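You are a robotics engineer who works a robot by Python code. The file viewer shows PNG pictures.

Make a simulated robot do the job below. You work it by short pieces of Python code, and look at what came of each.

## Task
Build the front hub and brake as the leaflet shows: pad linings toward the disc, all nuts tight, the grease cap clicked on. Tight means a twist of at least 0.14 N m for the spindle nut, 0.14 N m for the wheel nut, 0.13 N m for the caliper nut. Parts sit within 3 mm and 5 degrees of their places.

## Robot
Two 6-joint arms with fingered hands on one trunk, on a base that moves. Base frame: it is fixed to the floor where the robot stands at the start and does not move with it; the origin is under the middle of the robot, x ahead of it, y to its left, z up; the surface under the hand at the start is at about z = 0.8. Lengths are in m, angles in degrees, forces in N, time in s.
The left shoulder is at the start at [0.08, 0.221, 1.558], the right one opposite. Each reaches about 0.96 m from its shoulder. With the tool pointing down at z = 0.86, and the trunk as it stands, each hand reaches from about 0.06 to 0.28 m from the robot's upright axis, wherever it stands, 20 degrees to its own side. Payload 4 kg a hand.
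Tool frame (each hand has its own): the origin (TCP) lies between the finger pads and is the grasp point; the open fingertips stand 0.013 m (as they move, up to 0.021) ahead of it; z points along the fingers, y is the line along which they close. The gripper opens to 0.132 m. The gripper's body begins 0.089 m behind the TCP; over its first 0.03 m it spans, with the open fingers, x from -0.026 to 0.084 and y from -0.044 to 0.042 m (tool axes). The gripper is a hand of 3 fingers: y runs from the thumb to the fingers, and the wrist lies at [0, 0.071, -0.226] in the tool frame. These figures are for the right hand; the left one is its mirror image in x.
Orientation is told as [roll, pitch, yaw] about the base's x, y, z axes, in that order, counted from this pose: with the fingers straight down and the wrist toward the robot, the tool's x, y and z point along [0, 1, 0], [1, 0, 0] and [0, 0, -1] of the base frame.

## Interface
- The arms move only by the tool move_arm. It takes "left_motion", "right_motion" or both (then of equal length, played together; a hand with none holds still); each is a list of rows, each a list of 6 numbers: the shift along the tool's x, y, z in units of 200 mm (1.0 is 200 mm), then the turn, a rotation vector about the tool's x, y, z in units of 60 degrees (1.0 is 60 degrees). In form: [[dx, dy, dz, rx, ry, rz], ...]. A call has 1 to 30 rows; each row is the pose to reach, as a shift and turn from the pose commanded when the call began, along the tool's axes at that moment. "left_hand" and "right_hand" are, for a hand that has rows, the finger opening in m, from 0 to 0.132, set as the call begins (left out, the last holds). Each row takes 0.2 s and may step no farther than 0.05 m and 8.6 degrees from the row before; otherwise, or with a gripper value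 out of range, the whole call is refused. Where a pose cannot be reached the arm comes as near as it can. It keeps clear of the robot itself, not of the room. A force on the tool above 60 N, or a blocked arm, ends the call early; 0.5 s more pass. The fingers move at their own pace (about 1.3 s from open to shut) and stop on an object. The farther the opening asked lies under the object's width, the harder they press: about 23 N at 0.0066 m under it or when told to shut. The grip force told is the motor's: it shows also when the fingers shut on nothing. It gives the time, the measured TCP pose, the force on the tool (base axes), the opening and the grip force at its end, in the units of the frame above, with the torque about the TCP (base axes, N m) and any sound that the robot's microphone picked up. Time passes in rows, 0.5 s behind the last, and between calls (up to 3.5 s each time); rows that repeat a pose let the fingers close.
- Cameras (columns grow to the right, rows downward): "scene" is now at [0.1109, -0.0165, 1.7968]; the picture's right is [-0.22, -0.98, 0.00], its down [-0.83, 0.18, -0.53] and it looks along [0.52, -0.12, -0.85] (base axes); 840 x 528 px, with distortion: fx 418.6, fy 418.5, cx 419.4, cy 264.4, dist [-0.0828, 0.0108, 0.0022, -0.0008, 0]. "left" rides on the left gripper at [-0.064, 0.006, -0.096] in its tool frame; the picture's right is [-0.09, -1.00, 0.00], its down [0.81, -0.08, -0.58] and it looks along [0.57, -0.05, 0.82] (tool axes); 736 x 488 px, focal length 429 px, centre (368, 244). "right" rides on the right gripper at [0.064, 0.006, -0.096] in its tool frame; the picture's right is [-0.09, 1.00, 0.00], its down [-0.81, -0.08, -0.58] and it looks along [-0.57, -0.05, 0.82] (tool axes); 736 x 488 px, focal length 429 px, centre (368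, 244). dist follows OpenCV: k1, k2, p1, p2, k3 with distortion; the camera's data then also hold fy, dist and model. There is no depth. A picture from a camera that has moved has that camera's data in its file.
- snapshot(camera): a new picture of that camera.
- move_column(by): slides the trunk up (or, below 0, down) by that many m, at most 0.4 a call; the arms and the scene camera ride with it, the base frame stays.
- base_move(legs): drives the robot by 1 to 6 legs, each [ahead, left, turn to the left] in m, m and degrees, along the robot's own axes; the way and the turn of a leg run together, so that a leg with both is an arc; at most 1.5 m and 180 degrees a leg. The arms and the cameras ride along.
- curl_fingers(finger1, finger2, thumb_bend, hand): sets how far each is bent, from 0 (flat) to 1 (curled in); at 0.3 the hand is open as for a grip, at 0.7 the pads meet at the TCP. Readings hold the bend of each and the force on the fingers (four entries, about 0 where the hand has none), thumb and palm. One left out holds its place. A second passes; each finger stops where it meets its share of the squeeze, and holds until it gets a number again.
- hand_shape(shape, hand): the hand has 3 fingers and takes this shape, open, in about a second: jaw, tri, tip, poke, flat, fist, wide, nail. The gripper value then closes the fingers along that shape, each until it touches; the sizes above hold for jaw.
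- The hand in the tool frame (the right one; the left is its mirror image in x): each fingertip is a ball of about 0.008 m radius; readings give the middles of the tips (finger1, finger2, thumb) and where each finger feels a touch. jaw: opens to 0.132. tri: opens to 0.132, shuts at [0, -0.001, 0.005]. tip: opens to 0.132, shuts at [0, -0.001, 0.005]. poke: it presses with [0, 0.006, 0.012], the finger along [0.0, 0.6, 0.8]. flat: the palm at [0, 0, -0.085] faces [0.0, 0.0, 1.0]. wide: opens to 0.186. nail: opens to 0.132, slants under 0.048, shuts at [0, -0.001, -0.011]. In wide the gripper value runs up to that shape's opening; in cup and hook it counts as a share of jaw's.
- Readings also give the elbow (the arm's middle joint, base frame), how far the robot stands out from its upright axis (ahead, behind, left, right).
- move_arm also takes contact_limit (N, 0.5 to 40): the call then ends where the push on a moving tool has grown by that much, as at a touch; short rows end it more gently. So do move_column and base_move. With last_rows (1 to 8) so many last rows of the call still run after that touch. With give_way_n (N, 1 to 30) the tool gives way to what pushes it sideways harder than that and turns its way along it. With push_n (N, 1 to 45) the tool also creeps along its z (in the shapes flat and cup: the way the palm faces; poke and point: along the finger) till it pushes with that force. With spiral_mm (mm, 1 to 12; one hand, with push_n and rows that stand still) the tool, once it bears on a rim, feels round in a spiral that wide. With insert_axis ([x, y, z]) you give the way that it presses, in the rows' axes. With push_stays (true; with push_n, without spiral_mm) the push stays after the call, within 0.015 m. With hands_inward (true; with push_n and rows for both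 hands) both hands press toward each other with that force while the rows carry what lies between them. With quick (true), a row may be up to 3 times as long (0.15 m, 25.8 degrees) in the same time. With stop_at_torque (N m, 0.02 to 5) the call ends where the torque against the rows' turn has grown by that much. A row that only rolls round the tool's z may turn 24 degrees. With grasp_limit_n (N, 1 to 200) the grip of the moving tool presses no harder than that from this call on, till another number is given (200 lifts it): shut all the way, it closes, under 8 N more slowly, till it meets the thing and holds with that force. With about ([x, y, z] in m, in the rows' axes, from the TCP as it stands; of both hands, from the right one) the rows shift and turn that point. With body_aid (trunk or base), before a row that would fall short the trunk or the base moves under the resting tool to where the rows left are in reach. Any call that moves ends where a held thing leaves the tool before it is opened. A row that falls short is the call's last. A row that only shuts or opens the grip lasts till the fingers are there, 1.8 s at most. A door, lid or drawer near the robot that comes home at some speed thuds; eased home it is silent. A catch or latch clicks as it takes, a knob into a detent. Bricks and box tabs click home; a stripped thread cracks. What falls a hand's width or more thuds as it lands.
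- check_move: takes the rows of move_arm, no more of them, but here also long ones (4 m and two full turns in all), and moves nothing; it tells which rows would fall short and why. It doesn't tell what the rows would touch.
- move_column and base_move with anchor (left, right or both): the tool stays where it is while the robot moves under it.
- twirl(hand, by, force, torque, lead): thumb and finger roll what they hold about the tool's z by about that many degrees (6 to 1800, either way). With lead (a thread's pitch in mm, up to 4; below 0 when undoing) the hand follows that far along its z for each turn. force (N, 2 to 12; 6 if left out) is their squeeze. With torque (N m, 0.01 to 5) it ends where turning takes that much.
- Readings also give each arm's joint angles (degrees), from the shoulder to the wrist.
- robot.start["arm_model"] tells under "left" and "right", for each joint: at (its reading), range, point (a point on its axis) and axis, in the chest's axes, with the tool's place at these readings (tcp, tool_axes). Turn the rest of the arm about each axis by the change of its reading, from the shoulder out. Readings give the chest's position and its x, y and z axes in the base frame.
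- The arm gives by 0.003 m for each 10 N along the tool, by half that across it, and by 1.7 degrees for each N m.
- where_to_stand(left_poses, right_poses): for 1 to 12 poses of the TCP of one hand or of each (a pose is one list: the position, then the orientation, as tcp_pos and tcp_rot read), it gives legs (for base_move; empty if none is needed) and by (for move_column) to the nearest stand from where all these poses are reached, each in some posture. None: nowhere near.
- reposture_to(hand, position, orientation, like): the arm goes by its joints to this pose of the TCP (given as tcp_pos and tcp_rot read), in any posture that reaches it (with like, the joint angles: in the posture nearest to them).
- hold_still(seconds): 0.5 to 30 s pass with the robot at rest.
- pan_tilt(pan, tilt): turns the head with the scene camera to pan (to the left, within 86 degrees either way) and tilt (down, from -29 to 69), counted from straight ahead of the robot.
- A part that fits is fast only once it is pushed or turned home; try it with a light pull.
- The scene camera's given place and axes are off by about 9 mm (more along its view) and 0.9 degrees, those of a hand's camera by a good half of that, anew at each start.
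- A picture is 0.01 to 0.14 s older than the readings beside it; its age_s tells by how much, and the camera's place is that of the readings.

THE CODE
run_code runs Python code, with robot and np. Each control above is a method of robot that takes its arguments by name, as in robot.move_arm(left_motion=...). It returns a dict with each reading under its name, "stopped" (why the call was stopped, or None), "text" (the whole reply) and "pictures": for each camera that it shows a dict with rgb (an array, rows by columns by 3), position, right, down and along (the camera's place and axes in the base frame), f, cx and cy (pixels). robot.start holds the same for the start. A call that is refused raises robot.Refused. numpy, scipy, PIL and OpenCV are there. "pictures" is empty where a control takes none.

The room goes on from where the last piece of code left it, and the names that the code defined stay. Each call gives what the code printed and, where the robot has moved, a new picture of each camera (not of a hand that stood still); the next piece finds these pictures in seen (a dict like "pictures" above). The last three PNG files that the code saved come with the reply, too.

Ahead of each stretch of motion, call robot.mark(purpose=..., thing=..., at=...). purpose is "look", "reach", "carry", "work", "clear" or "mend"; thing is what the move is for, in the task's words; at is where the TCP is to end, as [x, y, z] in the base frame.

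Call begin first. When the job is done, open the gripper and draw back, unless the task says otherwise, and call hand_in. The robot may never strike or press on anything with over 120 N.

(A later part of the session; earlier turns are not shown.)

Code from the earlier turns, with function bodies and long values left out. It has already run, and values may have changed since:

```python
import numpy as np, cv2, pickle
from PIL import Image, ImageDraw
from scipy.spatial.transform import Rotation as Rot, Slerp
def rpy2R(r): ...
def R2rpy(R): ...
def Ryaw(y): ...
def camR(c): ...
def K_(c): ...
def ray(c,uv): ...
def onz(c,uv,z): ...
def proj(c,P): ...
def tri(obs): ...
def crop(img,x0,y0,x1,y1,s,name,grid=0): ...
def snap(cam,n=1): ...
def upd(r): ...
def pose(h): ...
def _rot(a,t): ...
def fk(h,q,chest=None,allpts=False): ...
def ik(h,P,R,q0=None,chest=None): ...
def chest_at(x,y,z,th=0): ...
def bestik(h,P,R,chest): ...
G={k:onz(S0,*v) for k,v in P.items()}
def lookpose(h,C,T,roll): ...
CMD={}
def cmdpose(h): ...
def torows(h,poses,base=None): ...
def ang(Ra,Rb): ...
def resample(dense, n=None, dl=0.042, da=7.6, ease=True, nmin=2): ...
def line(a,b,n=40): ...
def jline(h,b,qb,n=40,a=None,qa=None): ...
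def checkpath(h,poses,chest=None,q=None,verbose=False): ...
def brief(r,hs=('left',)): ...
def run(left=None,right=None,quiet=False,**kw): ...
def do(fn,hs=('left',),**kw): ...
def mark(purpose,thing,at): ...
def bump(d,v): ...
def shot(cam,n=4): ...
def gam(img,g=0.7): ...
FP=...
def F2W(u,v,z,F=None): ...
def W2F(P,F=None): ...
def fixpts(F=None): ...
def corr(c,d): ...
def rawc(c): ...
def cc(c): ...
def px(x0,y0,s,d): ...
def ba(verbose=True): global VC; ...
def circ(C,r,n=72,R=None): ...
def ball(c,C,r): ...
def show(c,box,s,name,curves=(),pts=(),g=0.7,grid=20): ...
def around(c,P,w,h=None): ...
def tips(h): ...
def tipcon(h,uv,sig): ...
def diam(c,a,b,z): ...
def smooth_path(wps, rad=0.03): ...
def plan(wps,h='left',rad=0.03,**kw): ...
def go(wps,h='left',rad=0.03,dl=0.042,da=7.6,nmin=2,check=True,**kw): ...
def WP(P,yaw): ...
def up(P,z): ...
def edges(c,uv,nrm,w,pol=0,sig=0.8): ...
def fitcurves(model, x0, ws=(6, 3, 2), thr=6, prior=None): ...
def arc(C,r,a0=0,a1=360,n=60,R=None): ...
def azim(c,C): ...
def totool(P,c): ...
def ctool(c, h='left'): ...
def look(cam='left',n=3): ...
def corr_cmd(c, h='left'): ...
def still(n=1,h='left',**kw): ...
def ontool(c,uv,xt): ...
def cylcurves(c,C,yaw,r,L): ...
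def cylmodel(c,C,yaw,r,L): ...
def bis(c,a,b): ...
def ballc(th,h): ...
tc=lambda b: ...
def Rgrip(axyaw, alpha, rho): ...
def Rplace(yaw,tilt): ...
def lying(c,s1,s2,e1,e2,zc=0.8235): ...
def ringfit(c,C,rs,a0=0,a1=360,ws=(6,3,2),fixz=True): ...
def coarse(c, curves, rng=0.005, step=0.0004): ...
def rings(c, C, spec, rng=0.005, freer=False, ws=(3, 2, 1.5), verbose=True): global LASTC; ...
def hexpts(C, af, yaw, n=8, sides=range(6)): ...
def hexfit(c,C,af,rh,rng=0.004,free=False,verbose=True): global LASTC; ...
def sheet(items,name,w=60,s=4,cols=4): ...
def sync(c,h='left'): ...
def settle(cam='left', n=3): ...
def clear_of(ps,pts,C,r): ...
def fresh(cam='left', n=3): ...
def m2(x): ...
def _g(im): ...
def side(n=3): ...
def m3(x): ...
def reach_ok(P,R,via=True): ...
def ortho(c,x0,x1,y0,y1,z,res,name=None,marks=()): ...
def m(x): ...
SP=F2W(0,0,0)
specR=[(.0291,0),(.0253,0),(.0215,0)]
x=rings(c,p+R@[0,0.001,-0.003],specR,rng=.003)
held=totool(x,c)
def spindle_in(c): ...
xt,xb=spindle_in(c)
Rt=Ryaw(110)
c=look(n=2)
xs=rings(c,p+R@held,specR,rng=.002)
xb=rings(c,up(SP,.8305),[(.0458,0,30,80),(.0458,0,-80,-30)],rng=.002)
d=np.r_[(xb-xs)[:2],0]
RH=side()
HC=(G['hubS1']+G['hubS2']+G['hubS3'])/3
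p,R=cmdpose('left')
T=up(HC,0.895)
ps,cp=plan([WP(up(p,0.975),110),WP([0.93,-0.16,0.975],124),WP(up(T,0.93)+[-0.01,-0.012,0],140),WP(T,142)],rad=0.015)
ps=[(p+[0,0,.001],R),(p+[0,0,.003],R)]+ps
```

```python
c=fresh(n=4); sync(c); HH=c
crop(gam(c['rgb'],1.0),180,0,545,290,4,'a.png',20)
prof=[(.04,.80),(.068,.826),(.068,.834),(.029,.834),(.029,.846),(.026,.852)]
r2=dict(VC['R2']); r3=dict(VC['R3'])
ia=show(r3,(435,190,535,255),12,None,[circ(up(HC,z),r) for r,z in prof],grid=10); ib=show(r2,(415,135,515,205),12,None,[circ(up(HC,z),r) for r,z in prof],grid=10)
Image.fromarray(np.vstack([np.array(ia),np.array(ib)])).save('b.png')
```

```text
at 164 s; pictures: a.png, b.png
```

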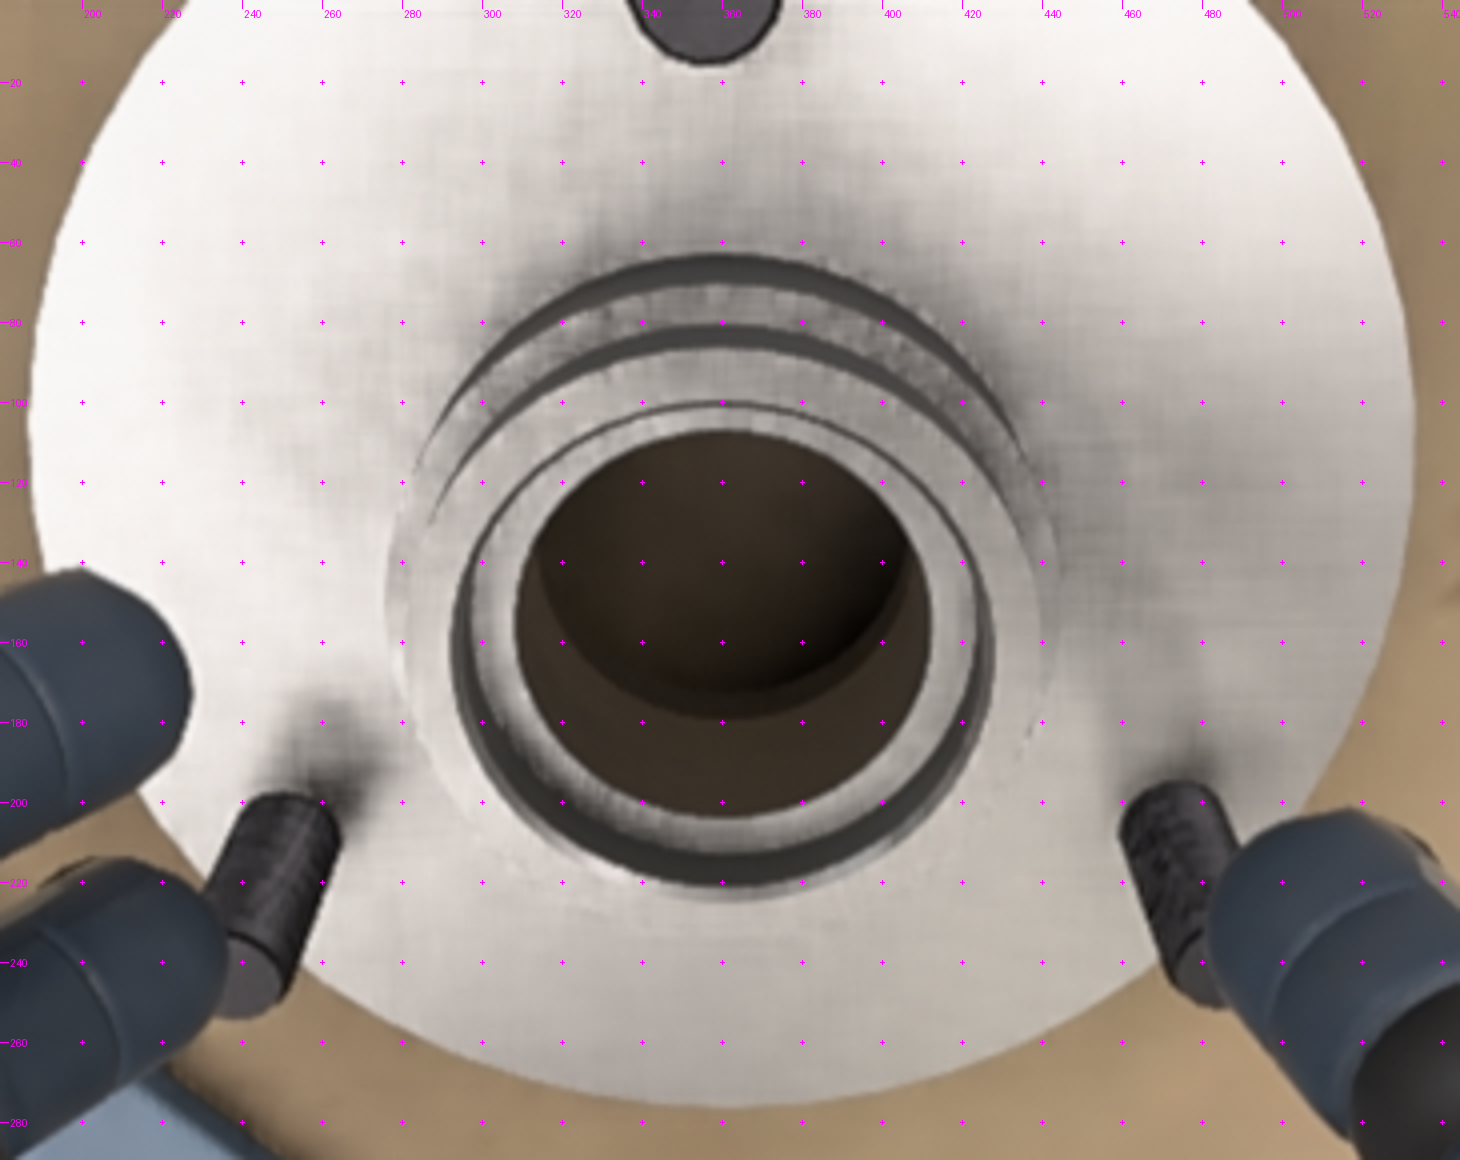

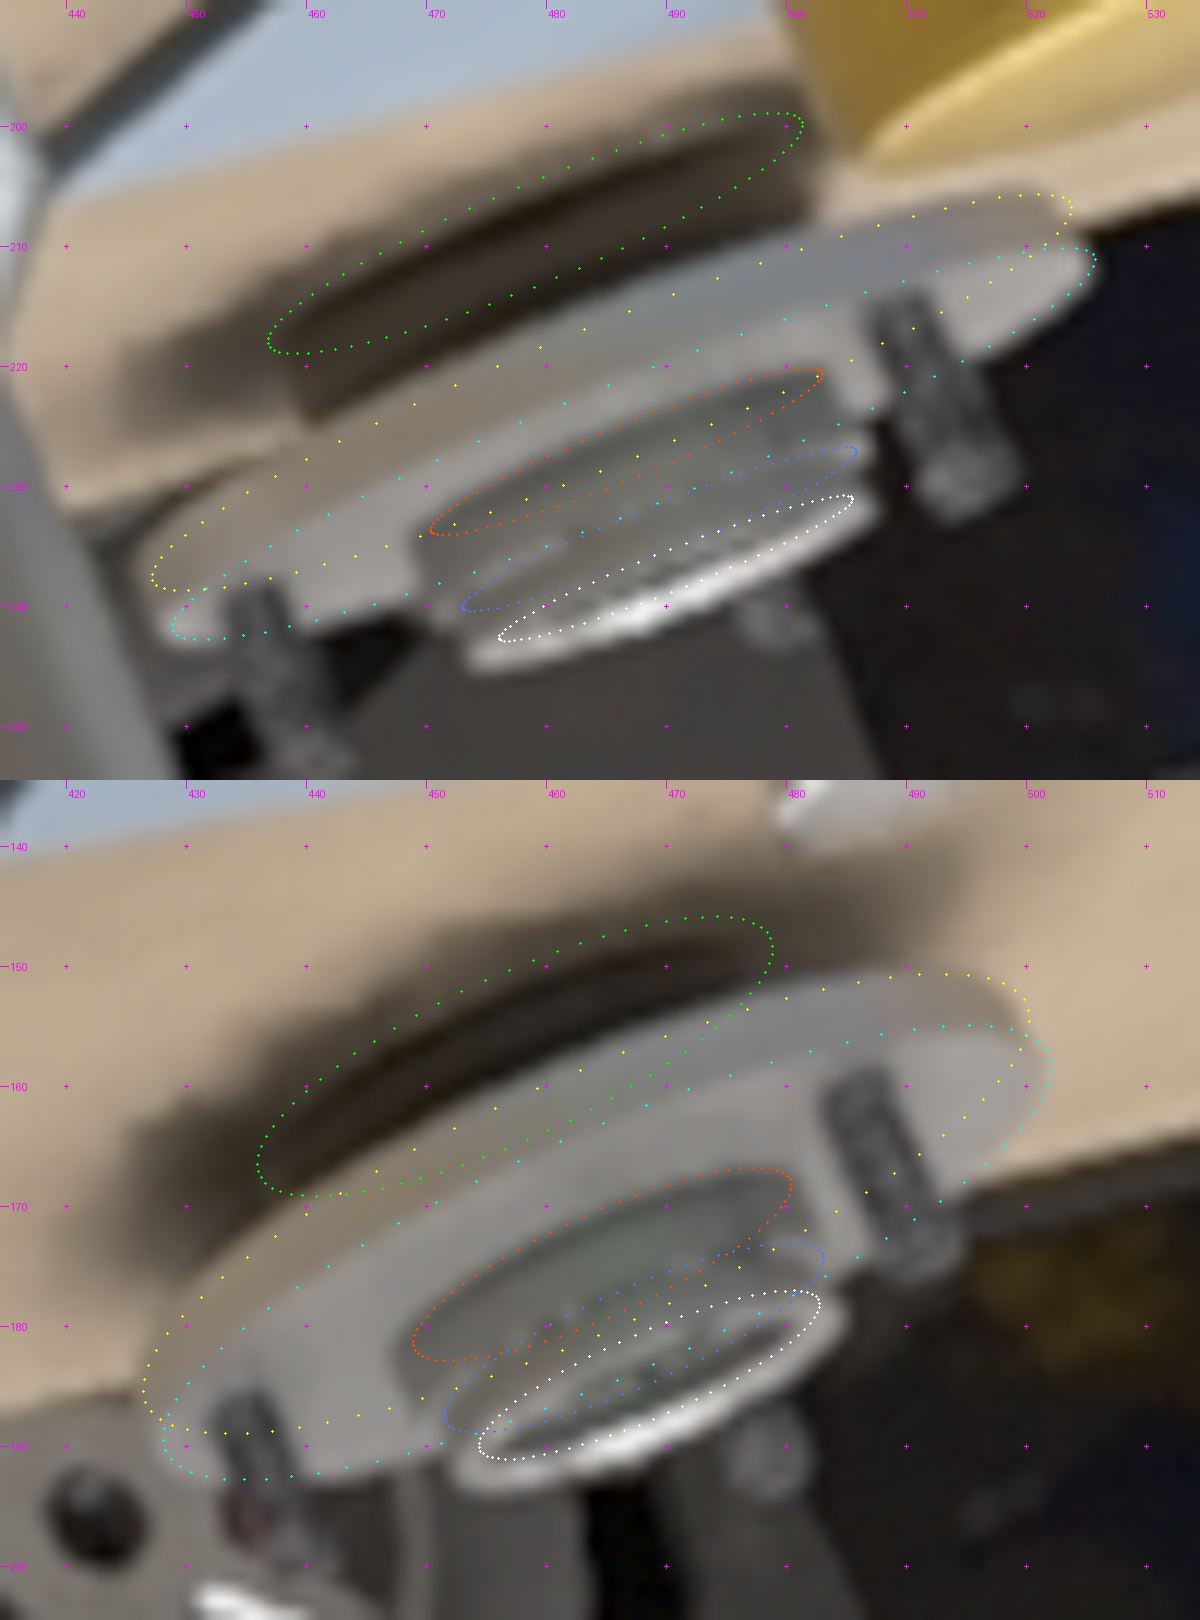

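```python
c=HH; az=azim(c,HC)
def mh(x):
    C=lambda z:np.r_[x[:2],z]
    return [(c,arc(C(.8345),x[2],az+50,az+100),0),(c,arc(C(.8345),x[2],az+150,az+210),0),(c,arc(C(.8345),x[2],az+250,az+310),0),
            (c,arc(C(x[3]),x[4]),0),(c,arc(C(x[5]),x[6]),0),(c,arc(C(.8345),x[7],az-60,az+60),0),(c,arc(C(x[8]),x[7],az-55,az+55),0),(c,arc(C(x[9]),x[10],az-55,az+55),0)]
x0=[HC[0],HC[1],.069,.852,.025,.8455,.0197,.0315,.8435,.852,.029]
x0[:2]=rings(c,up(HC,.8345),[(.069,0,50,100),(.069,0,150,210),(.069,0,250,310)],freer=True)[:2]
xh,q=fitcurves(mh,x0,ws=(4,3,2,1.5)); print(xh,q)
show(c,(180,0,545,290),4,'a.png',[k[1] for k in mh(xh)],g=1)
for k in('brgK','w2','b2','w1','washer','n1'):
    az_=np.degrees(np.arctan2(G[k][1]+.12,G[k][0]-.459)); s=''
    for y in range(50,171,20):
        a,o=reach_ok(up(G[k],0.815-.09),Ryaw(az_+y)); b,_=reach_ok(up(G[k],0.86-.09),Ryaw(az_+y))
        s+=' %d:%s%s(%d,%d)'%(az_+y,{None:'-',True:'Y',False:'n'}[a],{None:'-',True:'Y',False:'n'}[b],o[0][0],o[0][1])
    print(k,s)
```

```text
rings [1.099  0.0387 0.8345] [0.0677 0.0675 0.0714] inl 111/180 med 0.13
[1.0991 0.0387 0.0677 0.8543 0.0247 0.8465 0.0197 0.0317 0.8457 0.854  0.0288] inl 458/480 med 0.11
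brgK  54:YY(16,-14) 74:YY(20,-16) 94:YY(22,-19) 114:nn(24,-23) 134:nn(22,-26) 154:nn(17,-29) 174:YY(9,-30)
w2  74:YY(36,-15) 94:YY(40,-18) 114:Yn(43,-21) 134:nn(45,-24) 154:nn(43,-28) 174:nn(38,-30) 194:nn(29,-32)
b2  84:YY(46,-14) 104:YY(50,-17) 124:YY(53,-20) 144:Yn(54,-23) 164:nn(53,-26) 184:nn(48,-29) 204:nn(39,-31)
w1  102:YY(62,-5) 122:YY(65,-8) 142:YY(67,-11) 162:YY(67,-14) 182:YY(66,-18) 202:YY(62,-21) 222:YY(56,-22)
washer  113:YY(70,14) 133:YY(72,10) 153:YY(73,6) 173:YY(73,2) 193:YY(72,-1) 213:YY(69,-4) 233:YY(65,-5)
n1  113:YY(72,1) 133:YY(74,-1) 153:YY(76,-5) 173:YY(76,-9) 193:YY(75,-12) 213:YY(71,-15) 233:YY(66,-16)
at 164 s; pictures: scene, a.png
```

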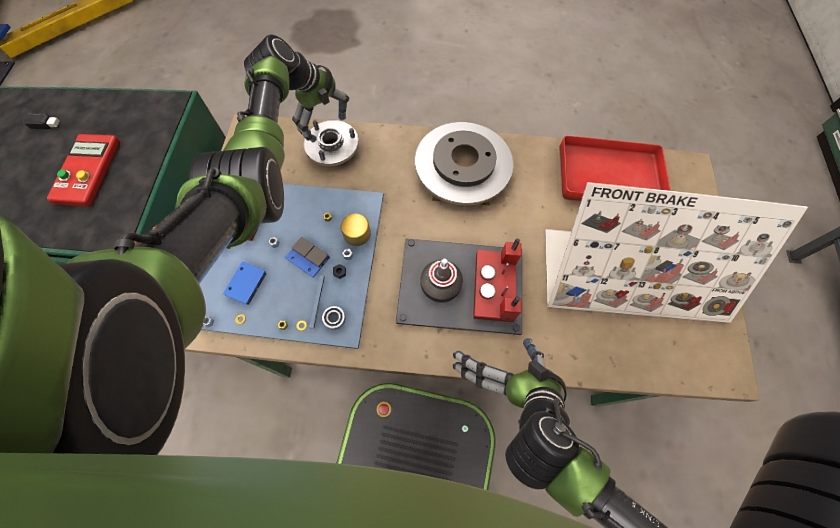

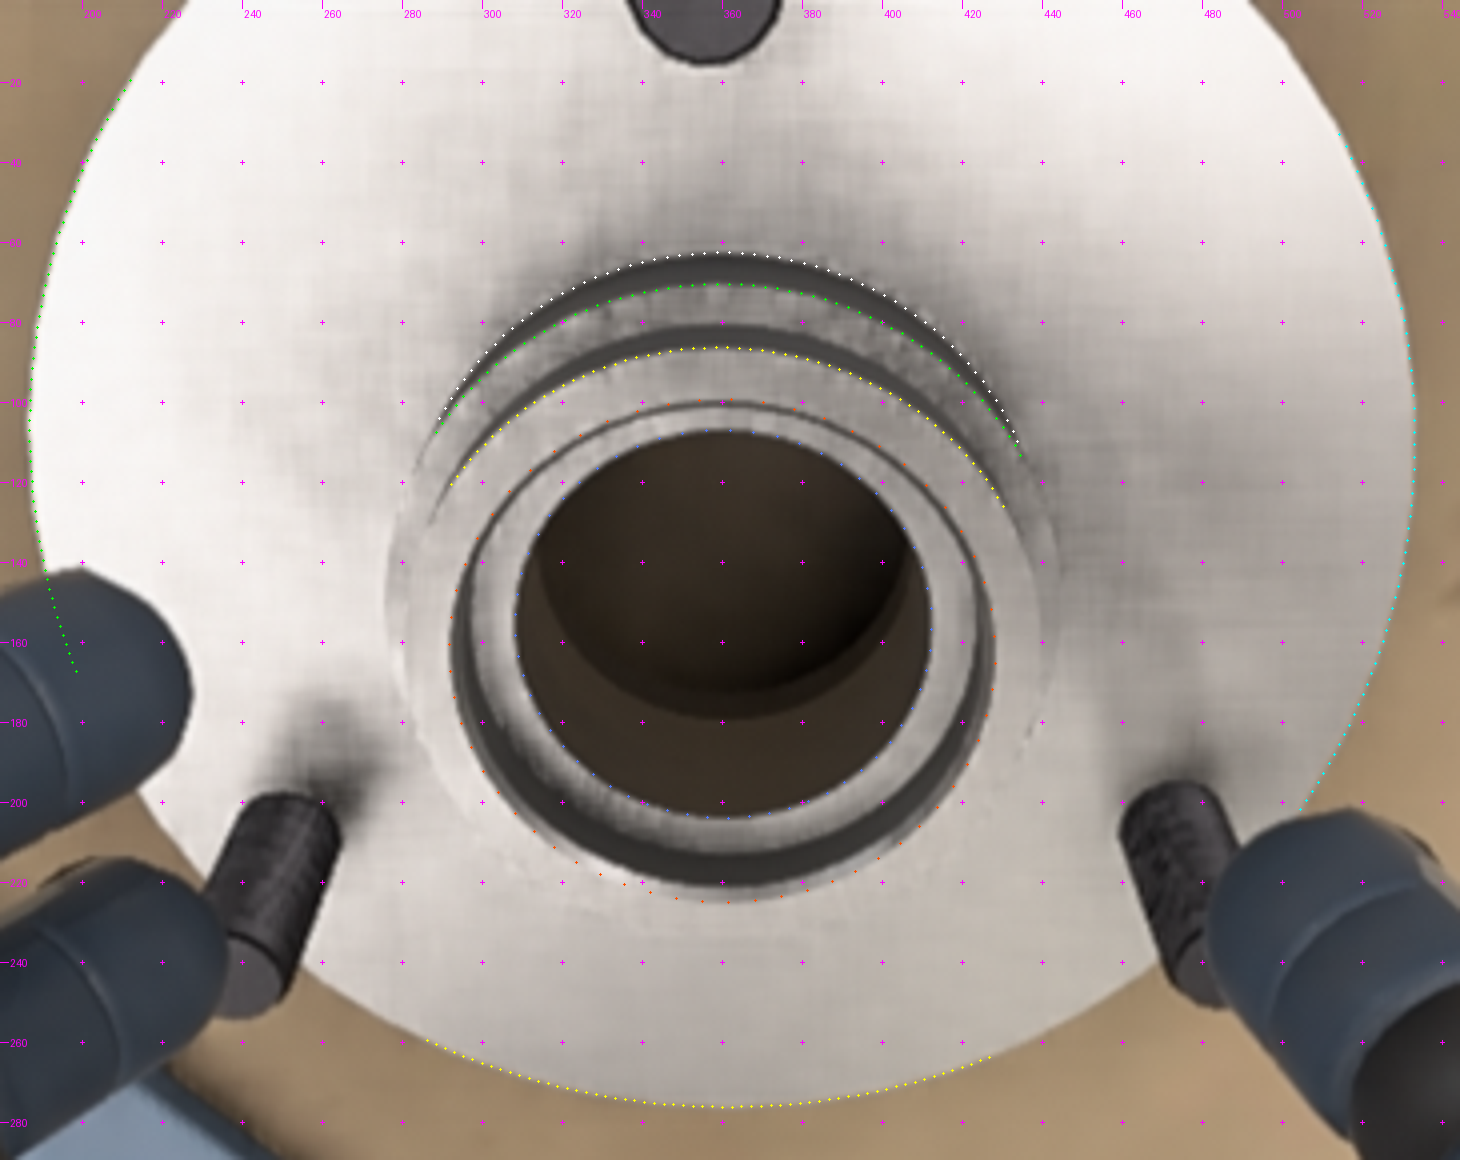

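```python
import inspect
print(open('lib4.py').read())
import dis
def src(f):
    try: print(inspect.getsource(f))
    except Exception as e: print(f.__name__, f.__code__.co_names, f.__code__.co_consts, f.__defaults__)
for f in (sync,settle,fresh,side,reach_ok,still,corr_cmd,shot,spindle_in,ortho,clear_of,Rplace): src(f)
c=fresh('left'); s=look('scene'); r_=look('right')
Image.fromarray(np.clip(gam(c['rgb']),0,255).astype(np.uint8)).save('a.png')
Image.fromarray(np.clip(gam(s['rgb']),0,255).astype(np.uint8)).resize((1680,1056),Image.BICUBIC).save('b.png')
Image.fromarray(np.clip(gam(r_['rgb']),0,255).astype(np.uint8)).save('c.png')
```

```text
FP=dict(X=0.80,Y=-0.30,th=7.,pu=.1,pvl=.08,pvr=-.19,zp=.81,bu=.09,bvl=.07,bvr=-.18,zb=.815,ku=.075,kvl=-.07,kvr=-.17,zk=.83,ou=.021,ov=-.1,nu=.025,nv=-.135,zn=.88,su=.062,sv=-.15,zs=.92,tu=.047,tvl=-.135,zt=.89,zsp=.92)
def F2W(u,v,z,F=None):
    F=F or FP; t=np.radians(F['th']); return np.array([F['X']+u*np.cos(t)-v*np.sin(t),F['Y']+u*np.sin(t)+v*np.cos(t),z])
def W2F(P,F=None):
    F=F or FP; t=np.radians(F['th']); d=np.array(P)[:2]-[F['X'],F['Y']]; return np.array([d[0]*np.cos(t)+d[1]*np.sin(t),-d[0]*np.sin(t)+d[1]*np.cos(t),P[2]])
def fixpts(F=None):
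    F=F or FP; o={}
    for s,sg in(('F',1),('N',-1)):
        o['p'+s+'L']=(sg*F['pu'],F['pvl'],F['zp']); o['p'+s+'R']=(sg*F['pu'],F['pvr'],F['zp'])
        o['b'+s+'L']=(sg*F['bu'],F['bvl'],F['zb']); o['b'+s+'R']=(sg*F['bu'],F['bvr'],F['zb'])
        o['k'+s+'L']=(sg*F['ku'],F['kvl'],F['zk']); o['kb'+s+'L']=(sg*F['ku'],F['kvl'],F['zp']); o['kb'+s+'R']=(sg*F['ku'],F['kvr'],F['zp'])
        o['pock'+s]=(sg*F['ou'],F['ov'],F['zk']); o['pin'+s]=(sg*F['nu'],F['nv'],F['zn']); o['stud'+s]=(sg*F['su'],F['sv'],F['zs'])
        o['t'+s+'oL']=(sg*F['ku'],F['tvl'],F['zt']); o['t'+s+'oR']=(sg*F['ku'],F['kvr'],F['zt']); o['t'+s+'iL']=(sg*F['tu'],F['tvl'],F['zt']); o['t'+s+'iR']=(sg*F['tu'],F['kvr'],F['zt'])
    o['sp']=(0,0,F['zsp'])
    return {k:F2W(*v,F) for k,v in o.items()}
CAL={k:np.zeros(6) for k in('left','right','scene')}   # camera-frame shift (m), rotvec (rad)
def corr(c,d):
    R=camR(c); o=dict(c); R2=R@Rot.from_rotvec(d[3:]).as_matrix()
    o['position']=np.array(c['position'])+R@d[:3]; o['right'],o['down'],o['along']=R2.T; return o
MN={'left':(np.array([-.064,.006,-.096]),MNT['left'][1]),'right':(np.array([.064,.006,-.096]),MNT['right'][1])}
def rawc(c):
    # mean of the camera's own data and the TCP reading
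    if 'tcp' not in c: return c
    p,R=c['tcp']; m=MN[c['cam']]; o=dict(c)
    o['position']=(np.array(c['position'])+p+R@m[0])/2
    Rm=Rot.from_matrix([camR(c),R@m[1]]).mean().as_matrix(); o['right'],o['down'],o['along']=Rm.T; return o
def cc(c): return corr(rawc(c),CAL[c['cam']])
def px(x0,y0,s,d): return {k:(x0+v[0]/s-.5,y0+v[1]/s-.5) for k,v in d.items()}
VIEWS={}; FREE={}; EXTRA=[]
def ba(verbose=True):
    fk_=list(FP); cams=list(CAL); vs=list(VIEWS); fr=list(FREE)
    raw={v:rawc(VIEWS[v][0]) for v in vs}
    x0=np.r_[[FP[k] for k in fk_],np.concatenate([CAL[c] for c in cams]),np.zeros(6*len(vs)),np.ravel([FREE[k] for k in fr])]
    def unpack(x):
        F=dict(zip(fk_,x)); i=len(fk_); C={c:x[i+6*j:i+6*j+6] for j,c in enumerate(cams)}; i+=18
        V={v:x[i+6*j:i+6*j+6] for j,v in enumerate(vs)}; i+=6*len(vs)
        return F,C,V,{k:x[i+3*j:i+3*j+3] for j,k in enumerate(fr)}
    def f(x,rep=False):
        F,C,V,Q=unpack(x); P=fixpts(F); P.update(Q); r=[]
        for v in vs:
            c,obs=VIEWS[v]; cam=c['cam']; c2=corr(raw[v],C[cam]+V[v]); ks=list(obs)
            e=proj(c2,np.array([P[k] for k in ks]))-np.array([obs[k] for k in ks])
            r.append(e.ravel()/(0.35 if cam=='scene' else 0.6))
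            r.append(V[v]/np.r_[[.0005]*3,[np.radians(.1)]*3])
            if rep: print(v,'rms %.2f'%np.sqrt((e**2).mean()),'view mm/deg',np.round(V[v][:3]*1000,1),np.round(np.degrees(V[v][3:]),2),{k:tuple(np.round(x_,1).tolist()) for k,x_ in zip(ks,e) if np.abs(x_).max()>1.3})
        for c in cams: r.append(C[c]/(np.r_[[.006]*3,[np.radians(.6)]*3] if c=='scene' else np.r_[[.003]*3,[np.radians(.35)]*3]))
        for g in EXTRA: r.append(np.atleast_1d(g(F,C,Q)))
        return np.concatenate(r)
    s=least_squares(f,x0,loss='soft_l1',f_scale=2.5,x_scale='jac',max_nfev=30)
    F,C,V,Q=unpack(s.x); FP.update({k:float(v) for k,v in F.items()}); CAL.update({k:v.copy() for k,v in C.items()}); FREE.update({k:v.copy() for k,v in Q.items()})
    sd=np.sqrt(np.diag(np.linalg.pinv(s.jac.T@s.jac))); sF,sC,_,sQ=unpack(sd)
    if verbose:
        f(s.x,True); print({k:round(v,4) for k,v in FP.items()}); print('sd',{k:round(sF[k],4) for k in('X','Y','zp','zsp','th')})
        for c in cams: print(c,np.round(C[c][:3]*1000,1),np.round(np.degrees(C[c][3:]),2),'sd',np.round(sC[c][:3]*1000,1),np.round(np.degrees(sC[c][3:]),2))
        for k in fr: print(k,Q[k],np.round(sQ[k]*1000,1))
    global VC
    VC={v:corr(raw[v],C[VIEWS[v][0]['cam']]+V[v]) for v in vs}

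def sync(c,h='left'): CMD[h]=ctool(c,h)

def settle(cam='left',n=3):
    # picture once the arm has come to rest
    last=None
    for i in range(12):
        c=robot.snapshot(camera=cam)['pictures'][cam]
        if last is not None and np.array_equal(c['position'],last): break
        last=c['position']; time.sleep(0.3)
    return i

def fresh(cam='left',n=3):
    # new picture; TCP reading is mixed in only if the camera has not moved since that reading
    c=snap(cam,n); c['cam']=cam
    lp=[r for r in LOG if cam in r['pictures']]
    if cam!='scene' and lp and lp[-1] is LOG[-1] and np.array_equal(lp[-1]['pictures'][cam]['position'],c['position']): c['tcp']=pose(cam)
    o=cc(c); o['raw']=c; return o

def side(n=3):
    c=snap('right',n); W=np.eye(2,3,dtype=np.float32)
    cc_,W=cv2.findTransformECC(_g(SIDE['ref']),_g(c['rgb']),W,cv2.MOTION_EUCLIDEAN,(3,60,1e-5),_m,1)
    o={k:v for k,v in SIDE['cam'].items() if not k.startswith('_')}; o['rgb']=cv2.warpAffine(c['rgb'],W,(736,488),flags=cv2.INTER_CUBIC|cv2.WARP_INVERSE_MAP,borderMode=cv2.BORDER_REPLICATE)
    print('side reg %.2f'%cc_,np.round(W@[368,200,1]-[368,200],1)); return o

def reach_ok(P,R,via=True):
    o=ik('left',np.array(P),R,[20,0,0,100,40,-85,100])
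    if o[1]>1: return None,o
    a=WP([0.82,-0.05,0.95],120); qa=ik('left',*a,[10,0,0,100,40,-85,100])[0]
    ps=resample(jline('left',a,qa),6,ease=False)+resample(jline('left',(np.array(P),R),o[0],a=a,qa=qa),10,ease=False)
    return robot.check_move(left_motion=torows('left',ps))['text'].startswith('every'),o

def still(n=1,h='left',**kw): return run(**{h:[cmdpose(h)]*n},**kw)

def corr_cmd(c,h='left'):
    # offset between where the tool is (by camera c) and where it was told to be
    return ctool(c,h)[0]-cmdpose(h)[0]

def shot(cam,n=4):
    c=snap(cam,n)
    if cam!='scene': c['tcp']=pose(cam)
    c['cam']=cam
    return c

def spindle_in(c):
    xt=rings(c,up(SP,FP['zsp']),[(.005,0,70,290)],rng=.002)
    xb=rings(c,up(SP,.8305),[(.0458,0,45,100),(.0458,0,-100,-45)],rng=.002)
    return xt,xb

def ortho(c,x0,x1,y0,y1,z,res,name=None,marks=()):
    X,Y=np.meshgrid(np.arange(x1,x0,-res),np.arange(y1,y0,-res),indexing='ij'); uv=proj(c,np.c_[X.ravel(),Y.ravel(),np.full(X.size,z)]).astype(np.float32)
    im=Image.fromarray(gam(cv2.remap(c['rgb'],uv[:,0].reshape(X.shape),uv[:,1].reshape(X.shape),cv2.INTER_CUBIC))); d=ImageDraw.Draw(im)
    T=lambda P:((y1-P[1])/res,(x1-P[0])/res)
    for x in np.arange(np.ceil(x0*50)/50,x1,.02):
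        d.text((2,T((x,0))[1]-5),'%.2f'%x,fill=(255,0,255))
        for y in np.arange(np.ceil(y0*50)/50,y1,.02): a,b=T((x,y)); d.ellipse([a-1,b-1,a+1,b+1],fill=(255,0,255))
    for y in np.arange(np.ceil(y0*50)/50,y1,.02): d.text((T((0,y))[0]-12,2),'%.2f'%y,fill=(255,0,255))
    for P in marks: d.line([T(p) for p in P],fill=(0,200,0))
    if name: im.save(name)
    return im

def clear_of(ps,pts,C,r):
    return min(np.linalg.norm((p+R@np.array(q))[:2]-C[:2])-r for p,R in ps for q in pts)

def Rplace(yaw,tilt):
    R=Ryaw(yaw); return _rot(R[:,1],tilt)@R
at 164 s; pictures: a.png, b.png, c.png
```

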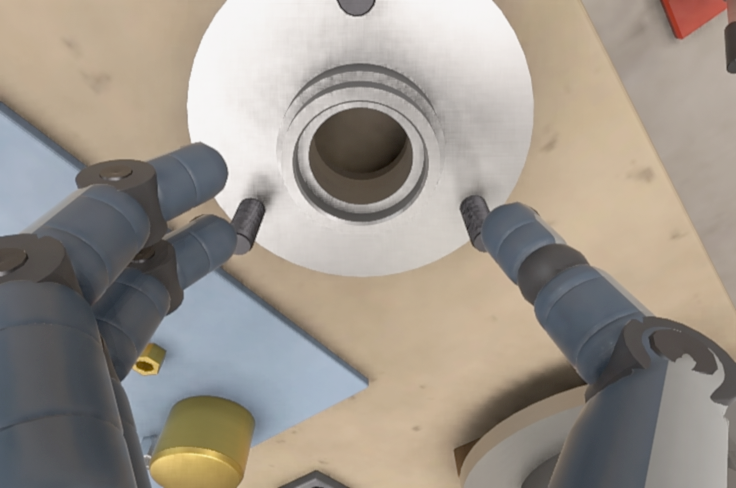

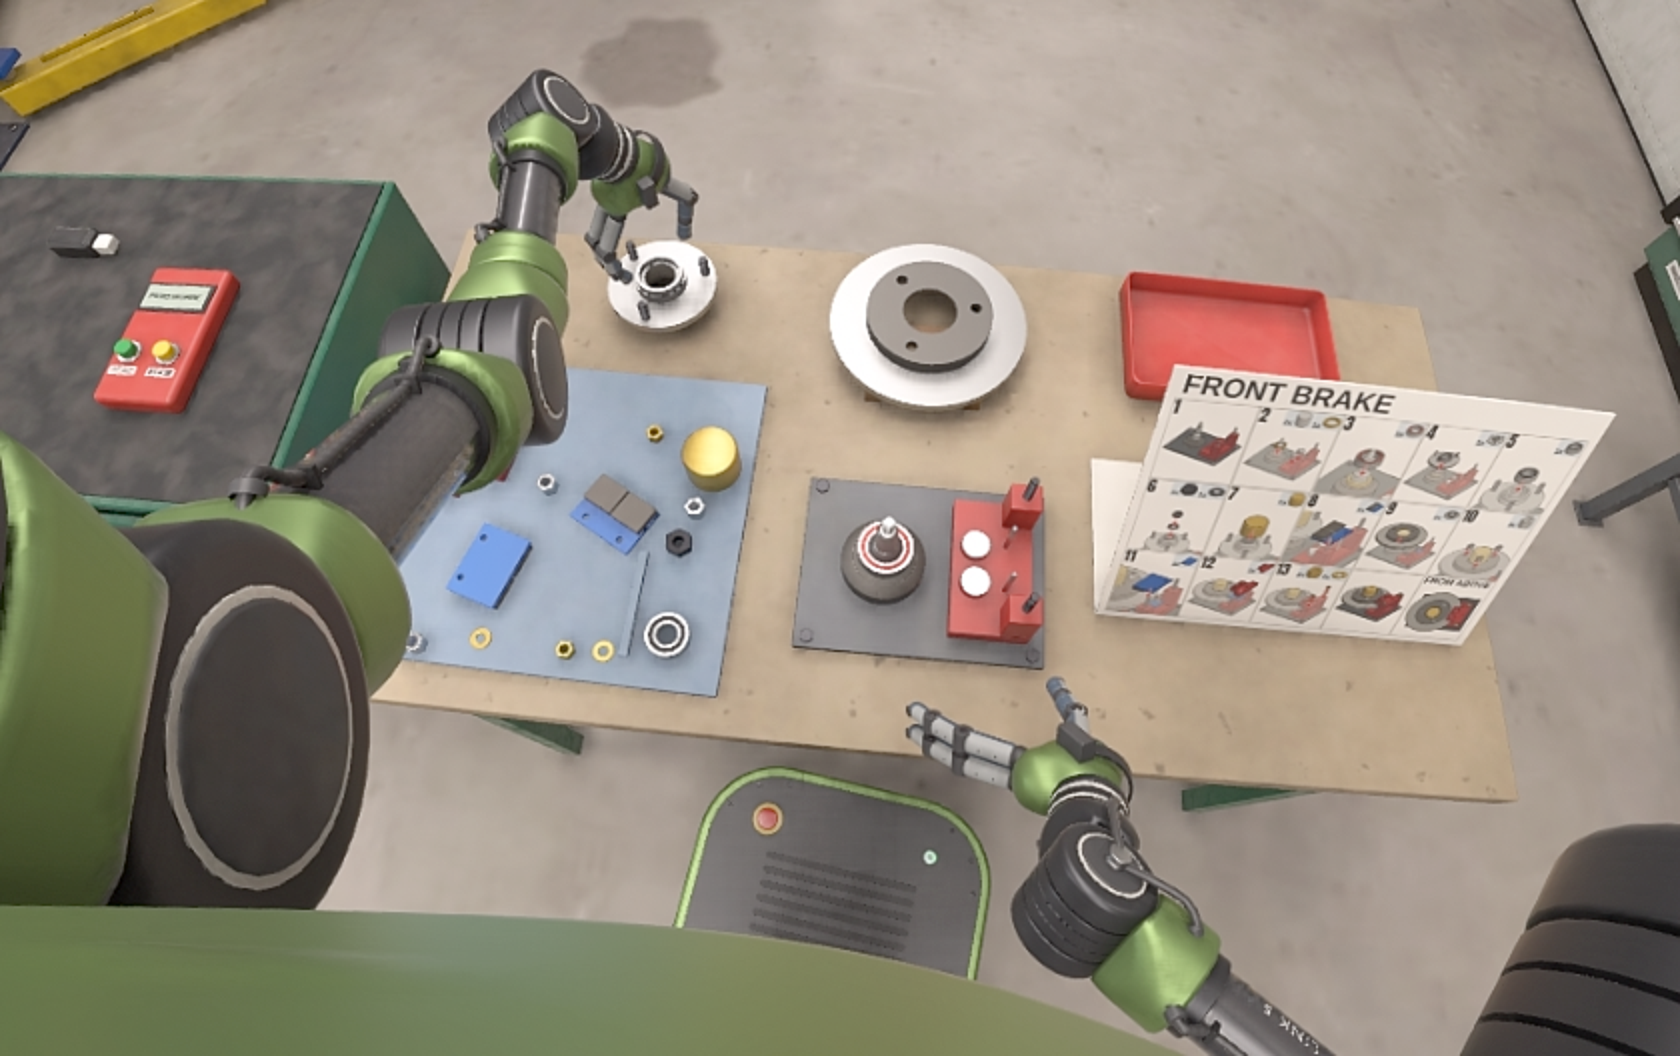

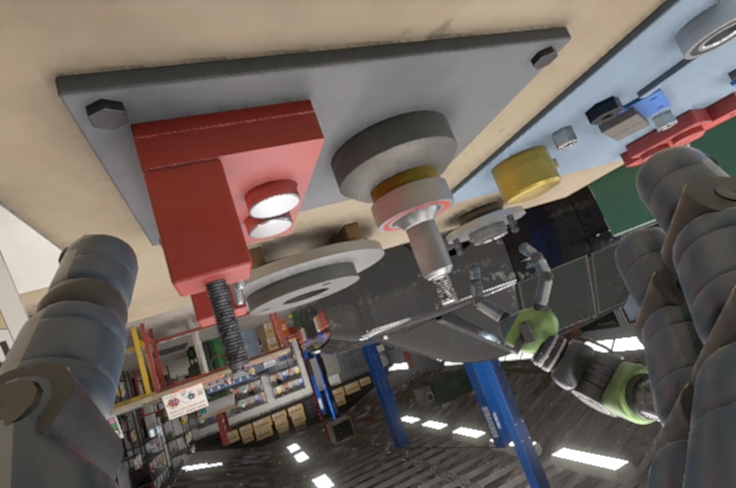

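```python
HUB=np.array([1.0991,0.0387,0.8345])
mark('reach','hub',up(HUB,0.8495))
r=do('move_column',hs=('left','right'),by=-0.03,anchor='right'); CMD.clear()
print(r['chest position'],r['left_joint angles'])
```

```text
t=165.4 stopped=None
 left pos [1.1014, 0.0394, 0.8644] rot [0.1, 0.0, 142.2] F [0.2, -0.3, -0.6] T [-0.01, 0.01, -0.02] open 0.0723 grip 0.1
 right pos [0.6536, -0.4364, 0.916] rot [-44.9, -15.8, 119.2] F [-0.5, 0.3, -0.9] T [-0.06, 0.0, 0.0] open 0.1320 grip 0.1
[0.3865, -0.3407, 1.4283] [18.9, 42.6, 0.0, 38.9, 37.5, -62.7, 110.8]
at 165 s; pictures: scene, left
```

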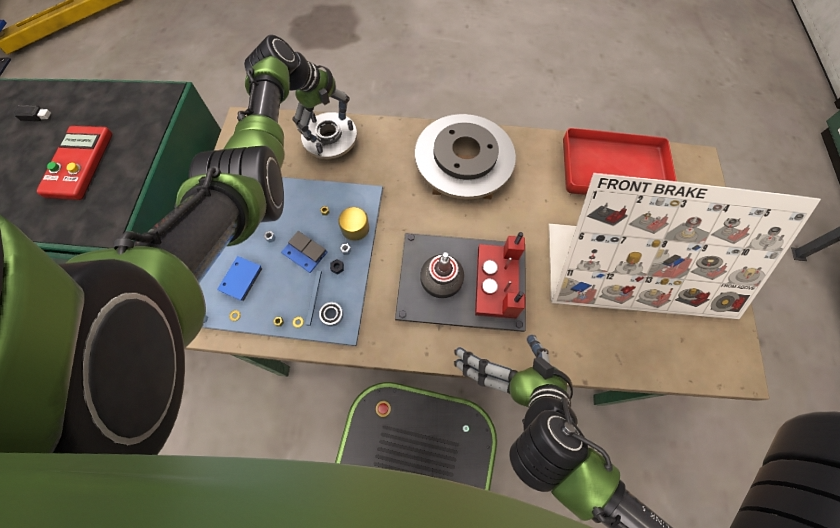

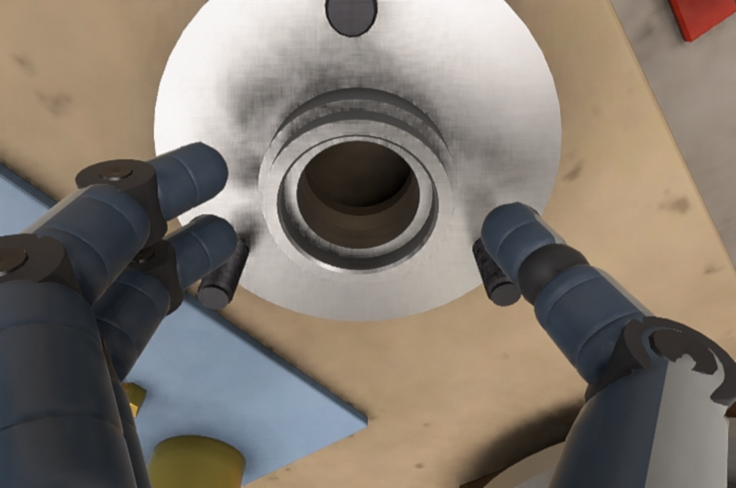

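```python
settle(); c=fresh(); sync(c); print(cmdpose('left')[0],R2rpy(cmdpose('left')[1]))
x1=rings(c,up(HUB,.854),[(.0288,0,100,260),(.0247,0)],rng=.003,freer=True); L1=LASTC
x2=rings(c,up(HUB,.8345),[(.0677,0,50,110),(.0677,0,250,310),(.0677,0,140,220)],rng=.003,freer=True); L2=LASTC
show(c,(140,0,600,340),2.6,'a.png',L1+L2,g=1.0)
print(totool(x1,c),totool(x2,c)); chub0=c
```

```text
[1.1009 0.0389 0.8645] [ -0.0302   0.0171 142.1095]
rings [1.0999 0.0386 0.854 ] [0.0289 0.0247] inl 77/120 med 0.11
rings [1.1001 0.0387 0.8345] [0.0674 0.0674 0.0673] inl 147/180 med 0.14
[0.0009 0.0005 0.0105] [0.0007 0.0005 0.03  ]
at 165 s; pictures: a.png
```

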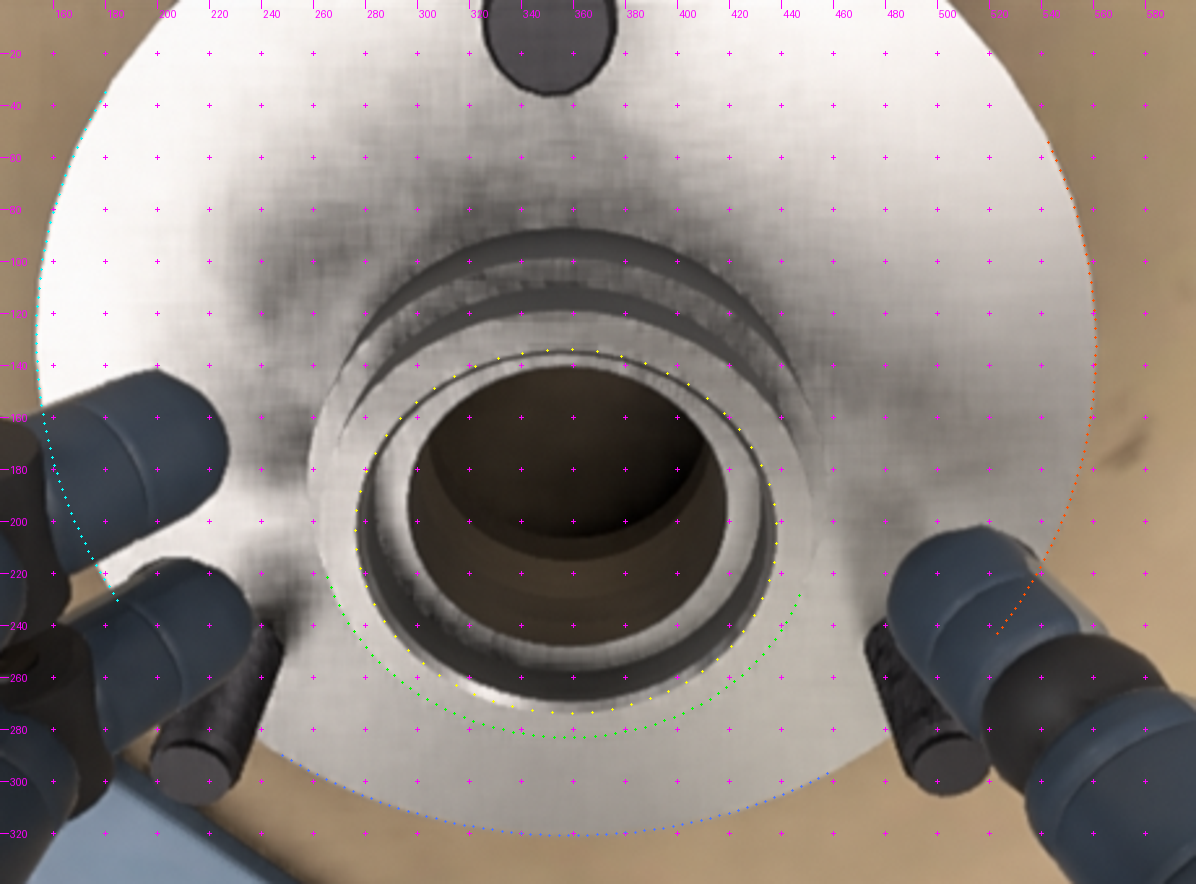

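```python
HUB=np.array([1.100,0.03865,0.8345]); R=cmdpose('left')[1]; R=Ryaw(142)
T=up(HUB,0.8480)+R[:,1]*0.0008
r=go([(T,R)],dl=0.005,contact_limit=4)
print(r['left_touch'] if 'left_touch' in r else None)
```

```text
t=166.9 stopped=None
 left pos [1.0996, 0.0397, 0.847] rot [0.1, 0.0, 142.2] F [1.3, -0.2, 0.6] T [-0.01, 0.0, 0.02] open 0.0723 grip 0.1
 left joints allow a turn about the tool's z of: [10.0, -40.0]
None
at 167 s; pictures: scene, left
```

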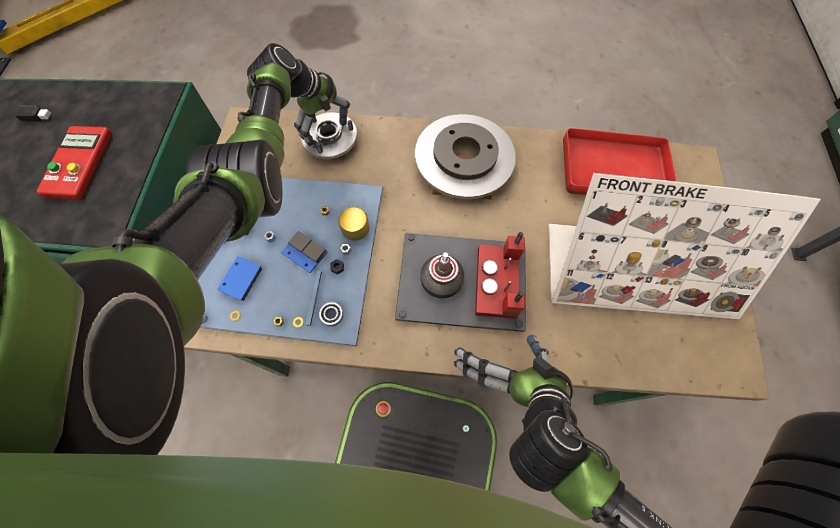

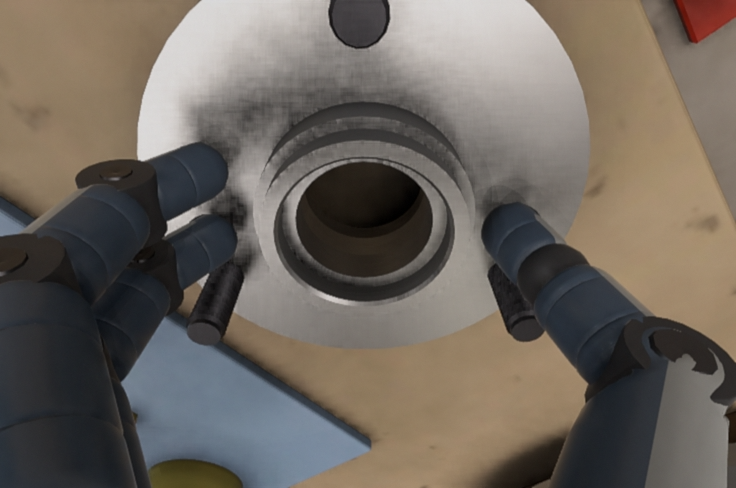

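```python
r=still(1,left_hand=0.0,grasp_limit_n=200)
for k in('left_fingertips','left_touch','left_finger forces','left_bend'): print(k,r.get(k))
```

```text
t=168.9 stopped=None
 left pos [1.0996, 0.0398, 0.8467] rot [0.1, -0.3, 142.2] F [0.9, 0.4, 0.6] T [0.05, 0.1, 0.07] open 0.0556 grip 23.7
 left_mean force: [0.52, 0.09, -0.09]
 left_touch: [[-0.0097, 0.0281, 0.0051], [0.0109, 0.0291, 0.006], [0.0006, -0.0341, 0.0035]]
 right_mean force: [0.02, 0.1, -0.04]
 left joints allow a turn about the tool's z of: [10.0, -40.0]
left_fingertips [[-0.0125, 0.0333, 0.0055], [0.0118, 0.0336, 0.0047], [-0.0004, -0.0384, 0.004]]
left_touch [[-0.0097, 0.0281, 0.0051], [0.0109, 0.0291, 0.006], [0.0006, -0.0341, 0.0035]]
left_finger forces [10.5, 12.2, 0.0, 0.1, 23.2, 0.0]
left_bend [0.55, 0.55, 0.51]
at 169 s; pictures: scene, left
```

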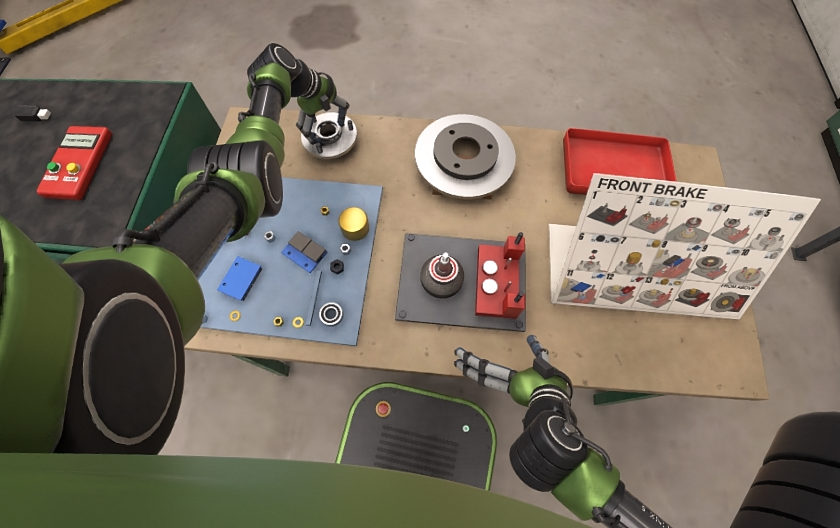

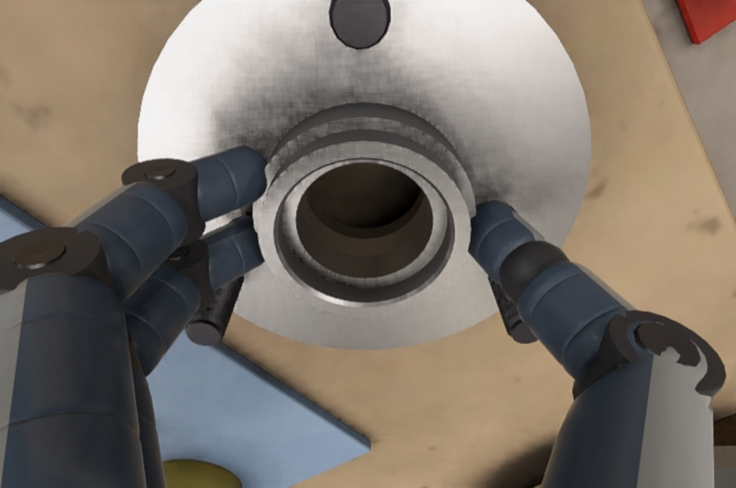

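```python
settle(); cg=fresh(); sync(cg)
def hubfit(c,verbose=True):
    # hub pose in the tool frame: x,y,z of flange top centre, tilt about x and y
    p,R=ctool(c)
    def cur(x):
        Rh=R@Rot.from_rotvec([x[3],x[4],0]).as_matrix(); C=p+R@x[:3]
        A=lambda r,dz,a0,a1,n=50: arc(C-Rh[:,2]*dz,r,a0,a1,n=n,R=Rh)
        return [A(.0674,0,-28,32),A(.0674,0,105,140),A(.0674,0,222,262),A(.0247,.0195,0,360,80),A(.0197,.012,0,360,80),A(.0288,.0195,-50,50)]
    x,q=fitcurves(lambda x:[(c,P,0) for P in cur(x)],HX,ws=(5,3,2,1.5),thr=4)
    global LASTC; LASTC=cur(x)
    if verbose: print('hub in tool',x[:3],np.degrees(x[3:]),q)
    return x
HX=np.array([0.0,-0.001,0.0125,0,0]); HX=hubfit(cg)
mark('carry','hub',up(SP,0.90))
p,R=cmdpose('left')
r=run(left=[(p+[0,0,d],R) for d in(.003,.007,.011,.014,.014,.014)])
for k in('left_fingertips','left_touch','left_finger forces','left_bend'): print(k,r.get(k))
settle(); c=fresh(); hubfit(c); show(c,(120,0,620,380),2.4,'a.png',LASTC,g=1.0)
```

```text
hub in tool [-0.0001 -0.0015  0.0133] [ 0.2016 -0.1442] inl 305/360 med 0.20
!! off from commanded left [-0.002   0.0018  0.0016] 0.22981114894601287
t=170.3 stopped=None
 left pos [1.0964, 0.0412, 0.8643] rot [-0.1, 0.0, 142.2] F [-0.7, 1.5, 2.0] T [0.09, 0.11, 0.05] open 0.0411 grip 23.5
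 left_mean force: [-0.82, 1.85, 0.95]
 left_touch: [[-0.0074, 0.024, 0.0129], [0.0078, 0.0267, 0.0128], [0.0053, -0.0317, 0.0138]]
 right_mean force: [0.06, -0.04, 0.2]
 left joints allow a turn about the tool's z of: [20.0, -40.0]
left_fingertips [[-0.0116, 0.0252, 0.0039], [0.0124, 0.0261, 0.0055], [-0.0003, -0.0283, 0.0027]]
left_touch [[-0.0074, 0.024, 0.0129], [0.0078, 0.0267, 0.0128], [0.0053, -0.0317, 0.0138]]
left_finger forces [10.5, 11.5, 0.0, 0.1, 16.2, 0.0]
left_bend [0.6, 0.59, 0.56]
hub in tool [-0.0006 -0.0015  0.0143] [-0.269  2.234] inl 49/360 med 0.63
at 170 s; pictures: scene, left, a.png
```

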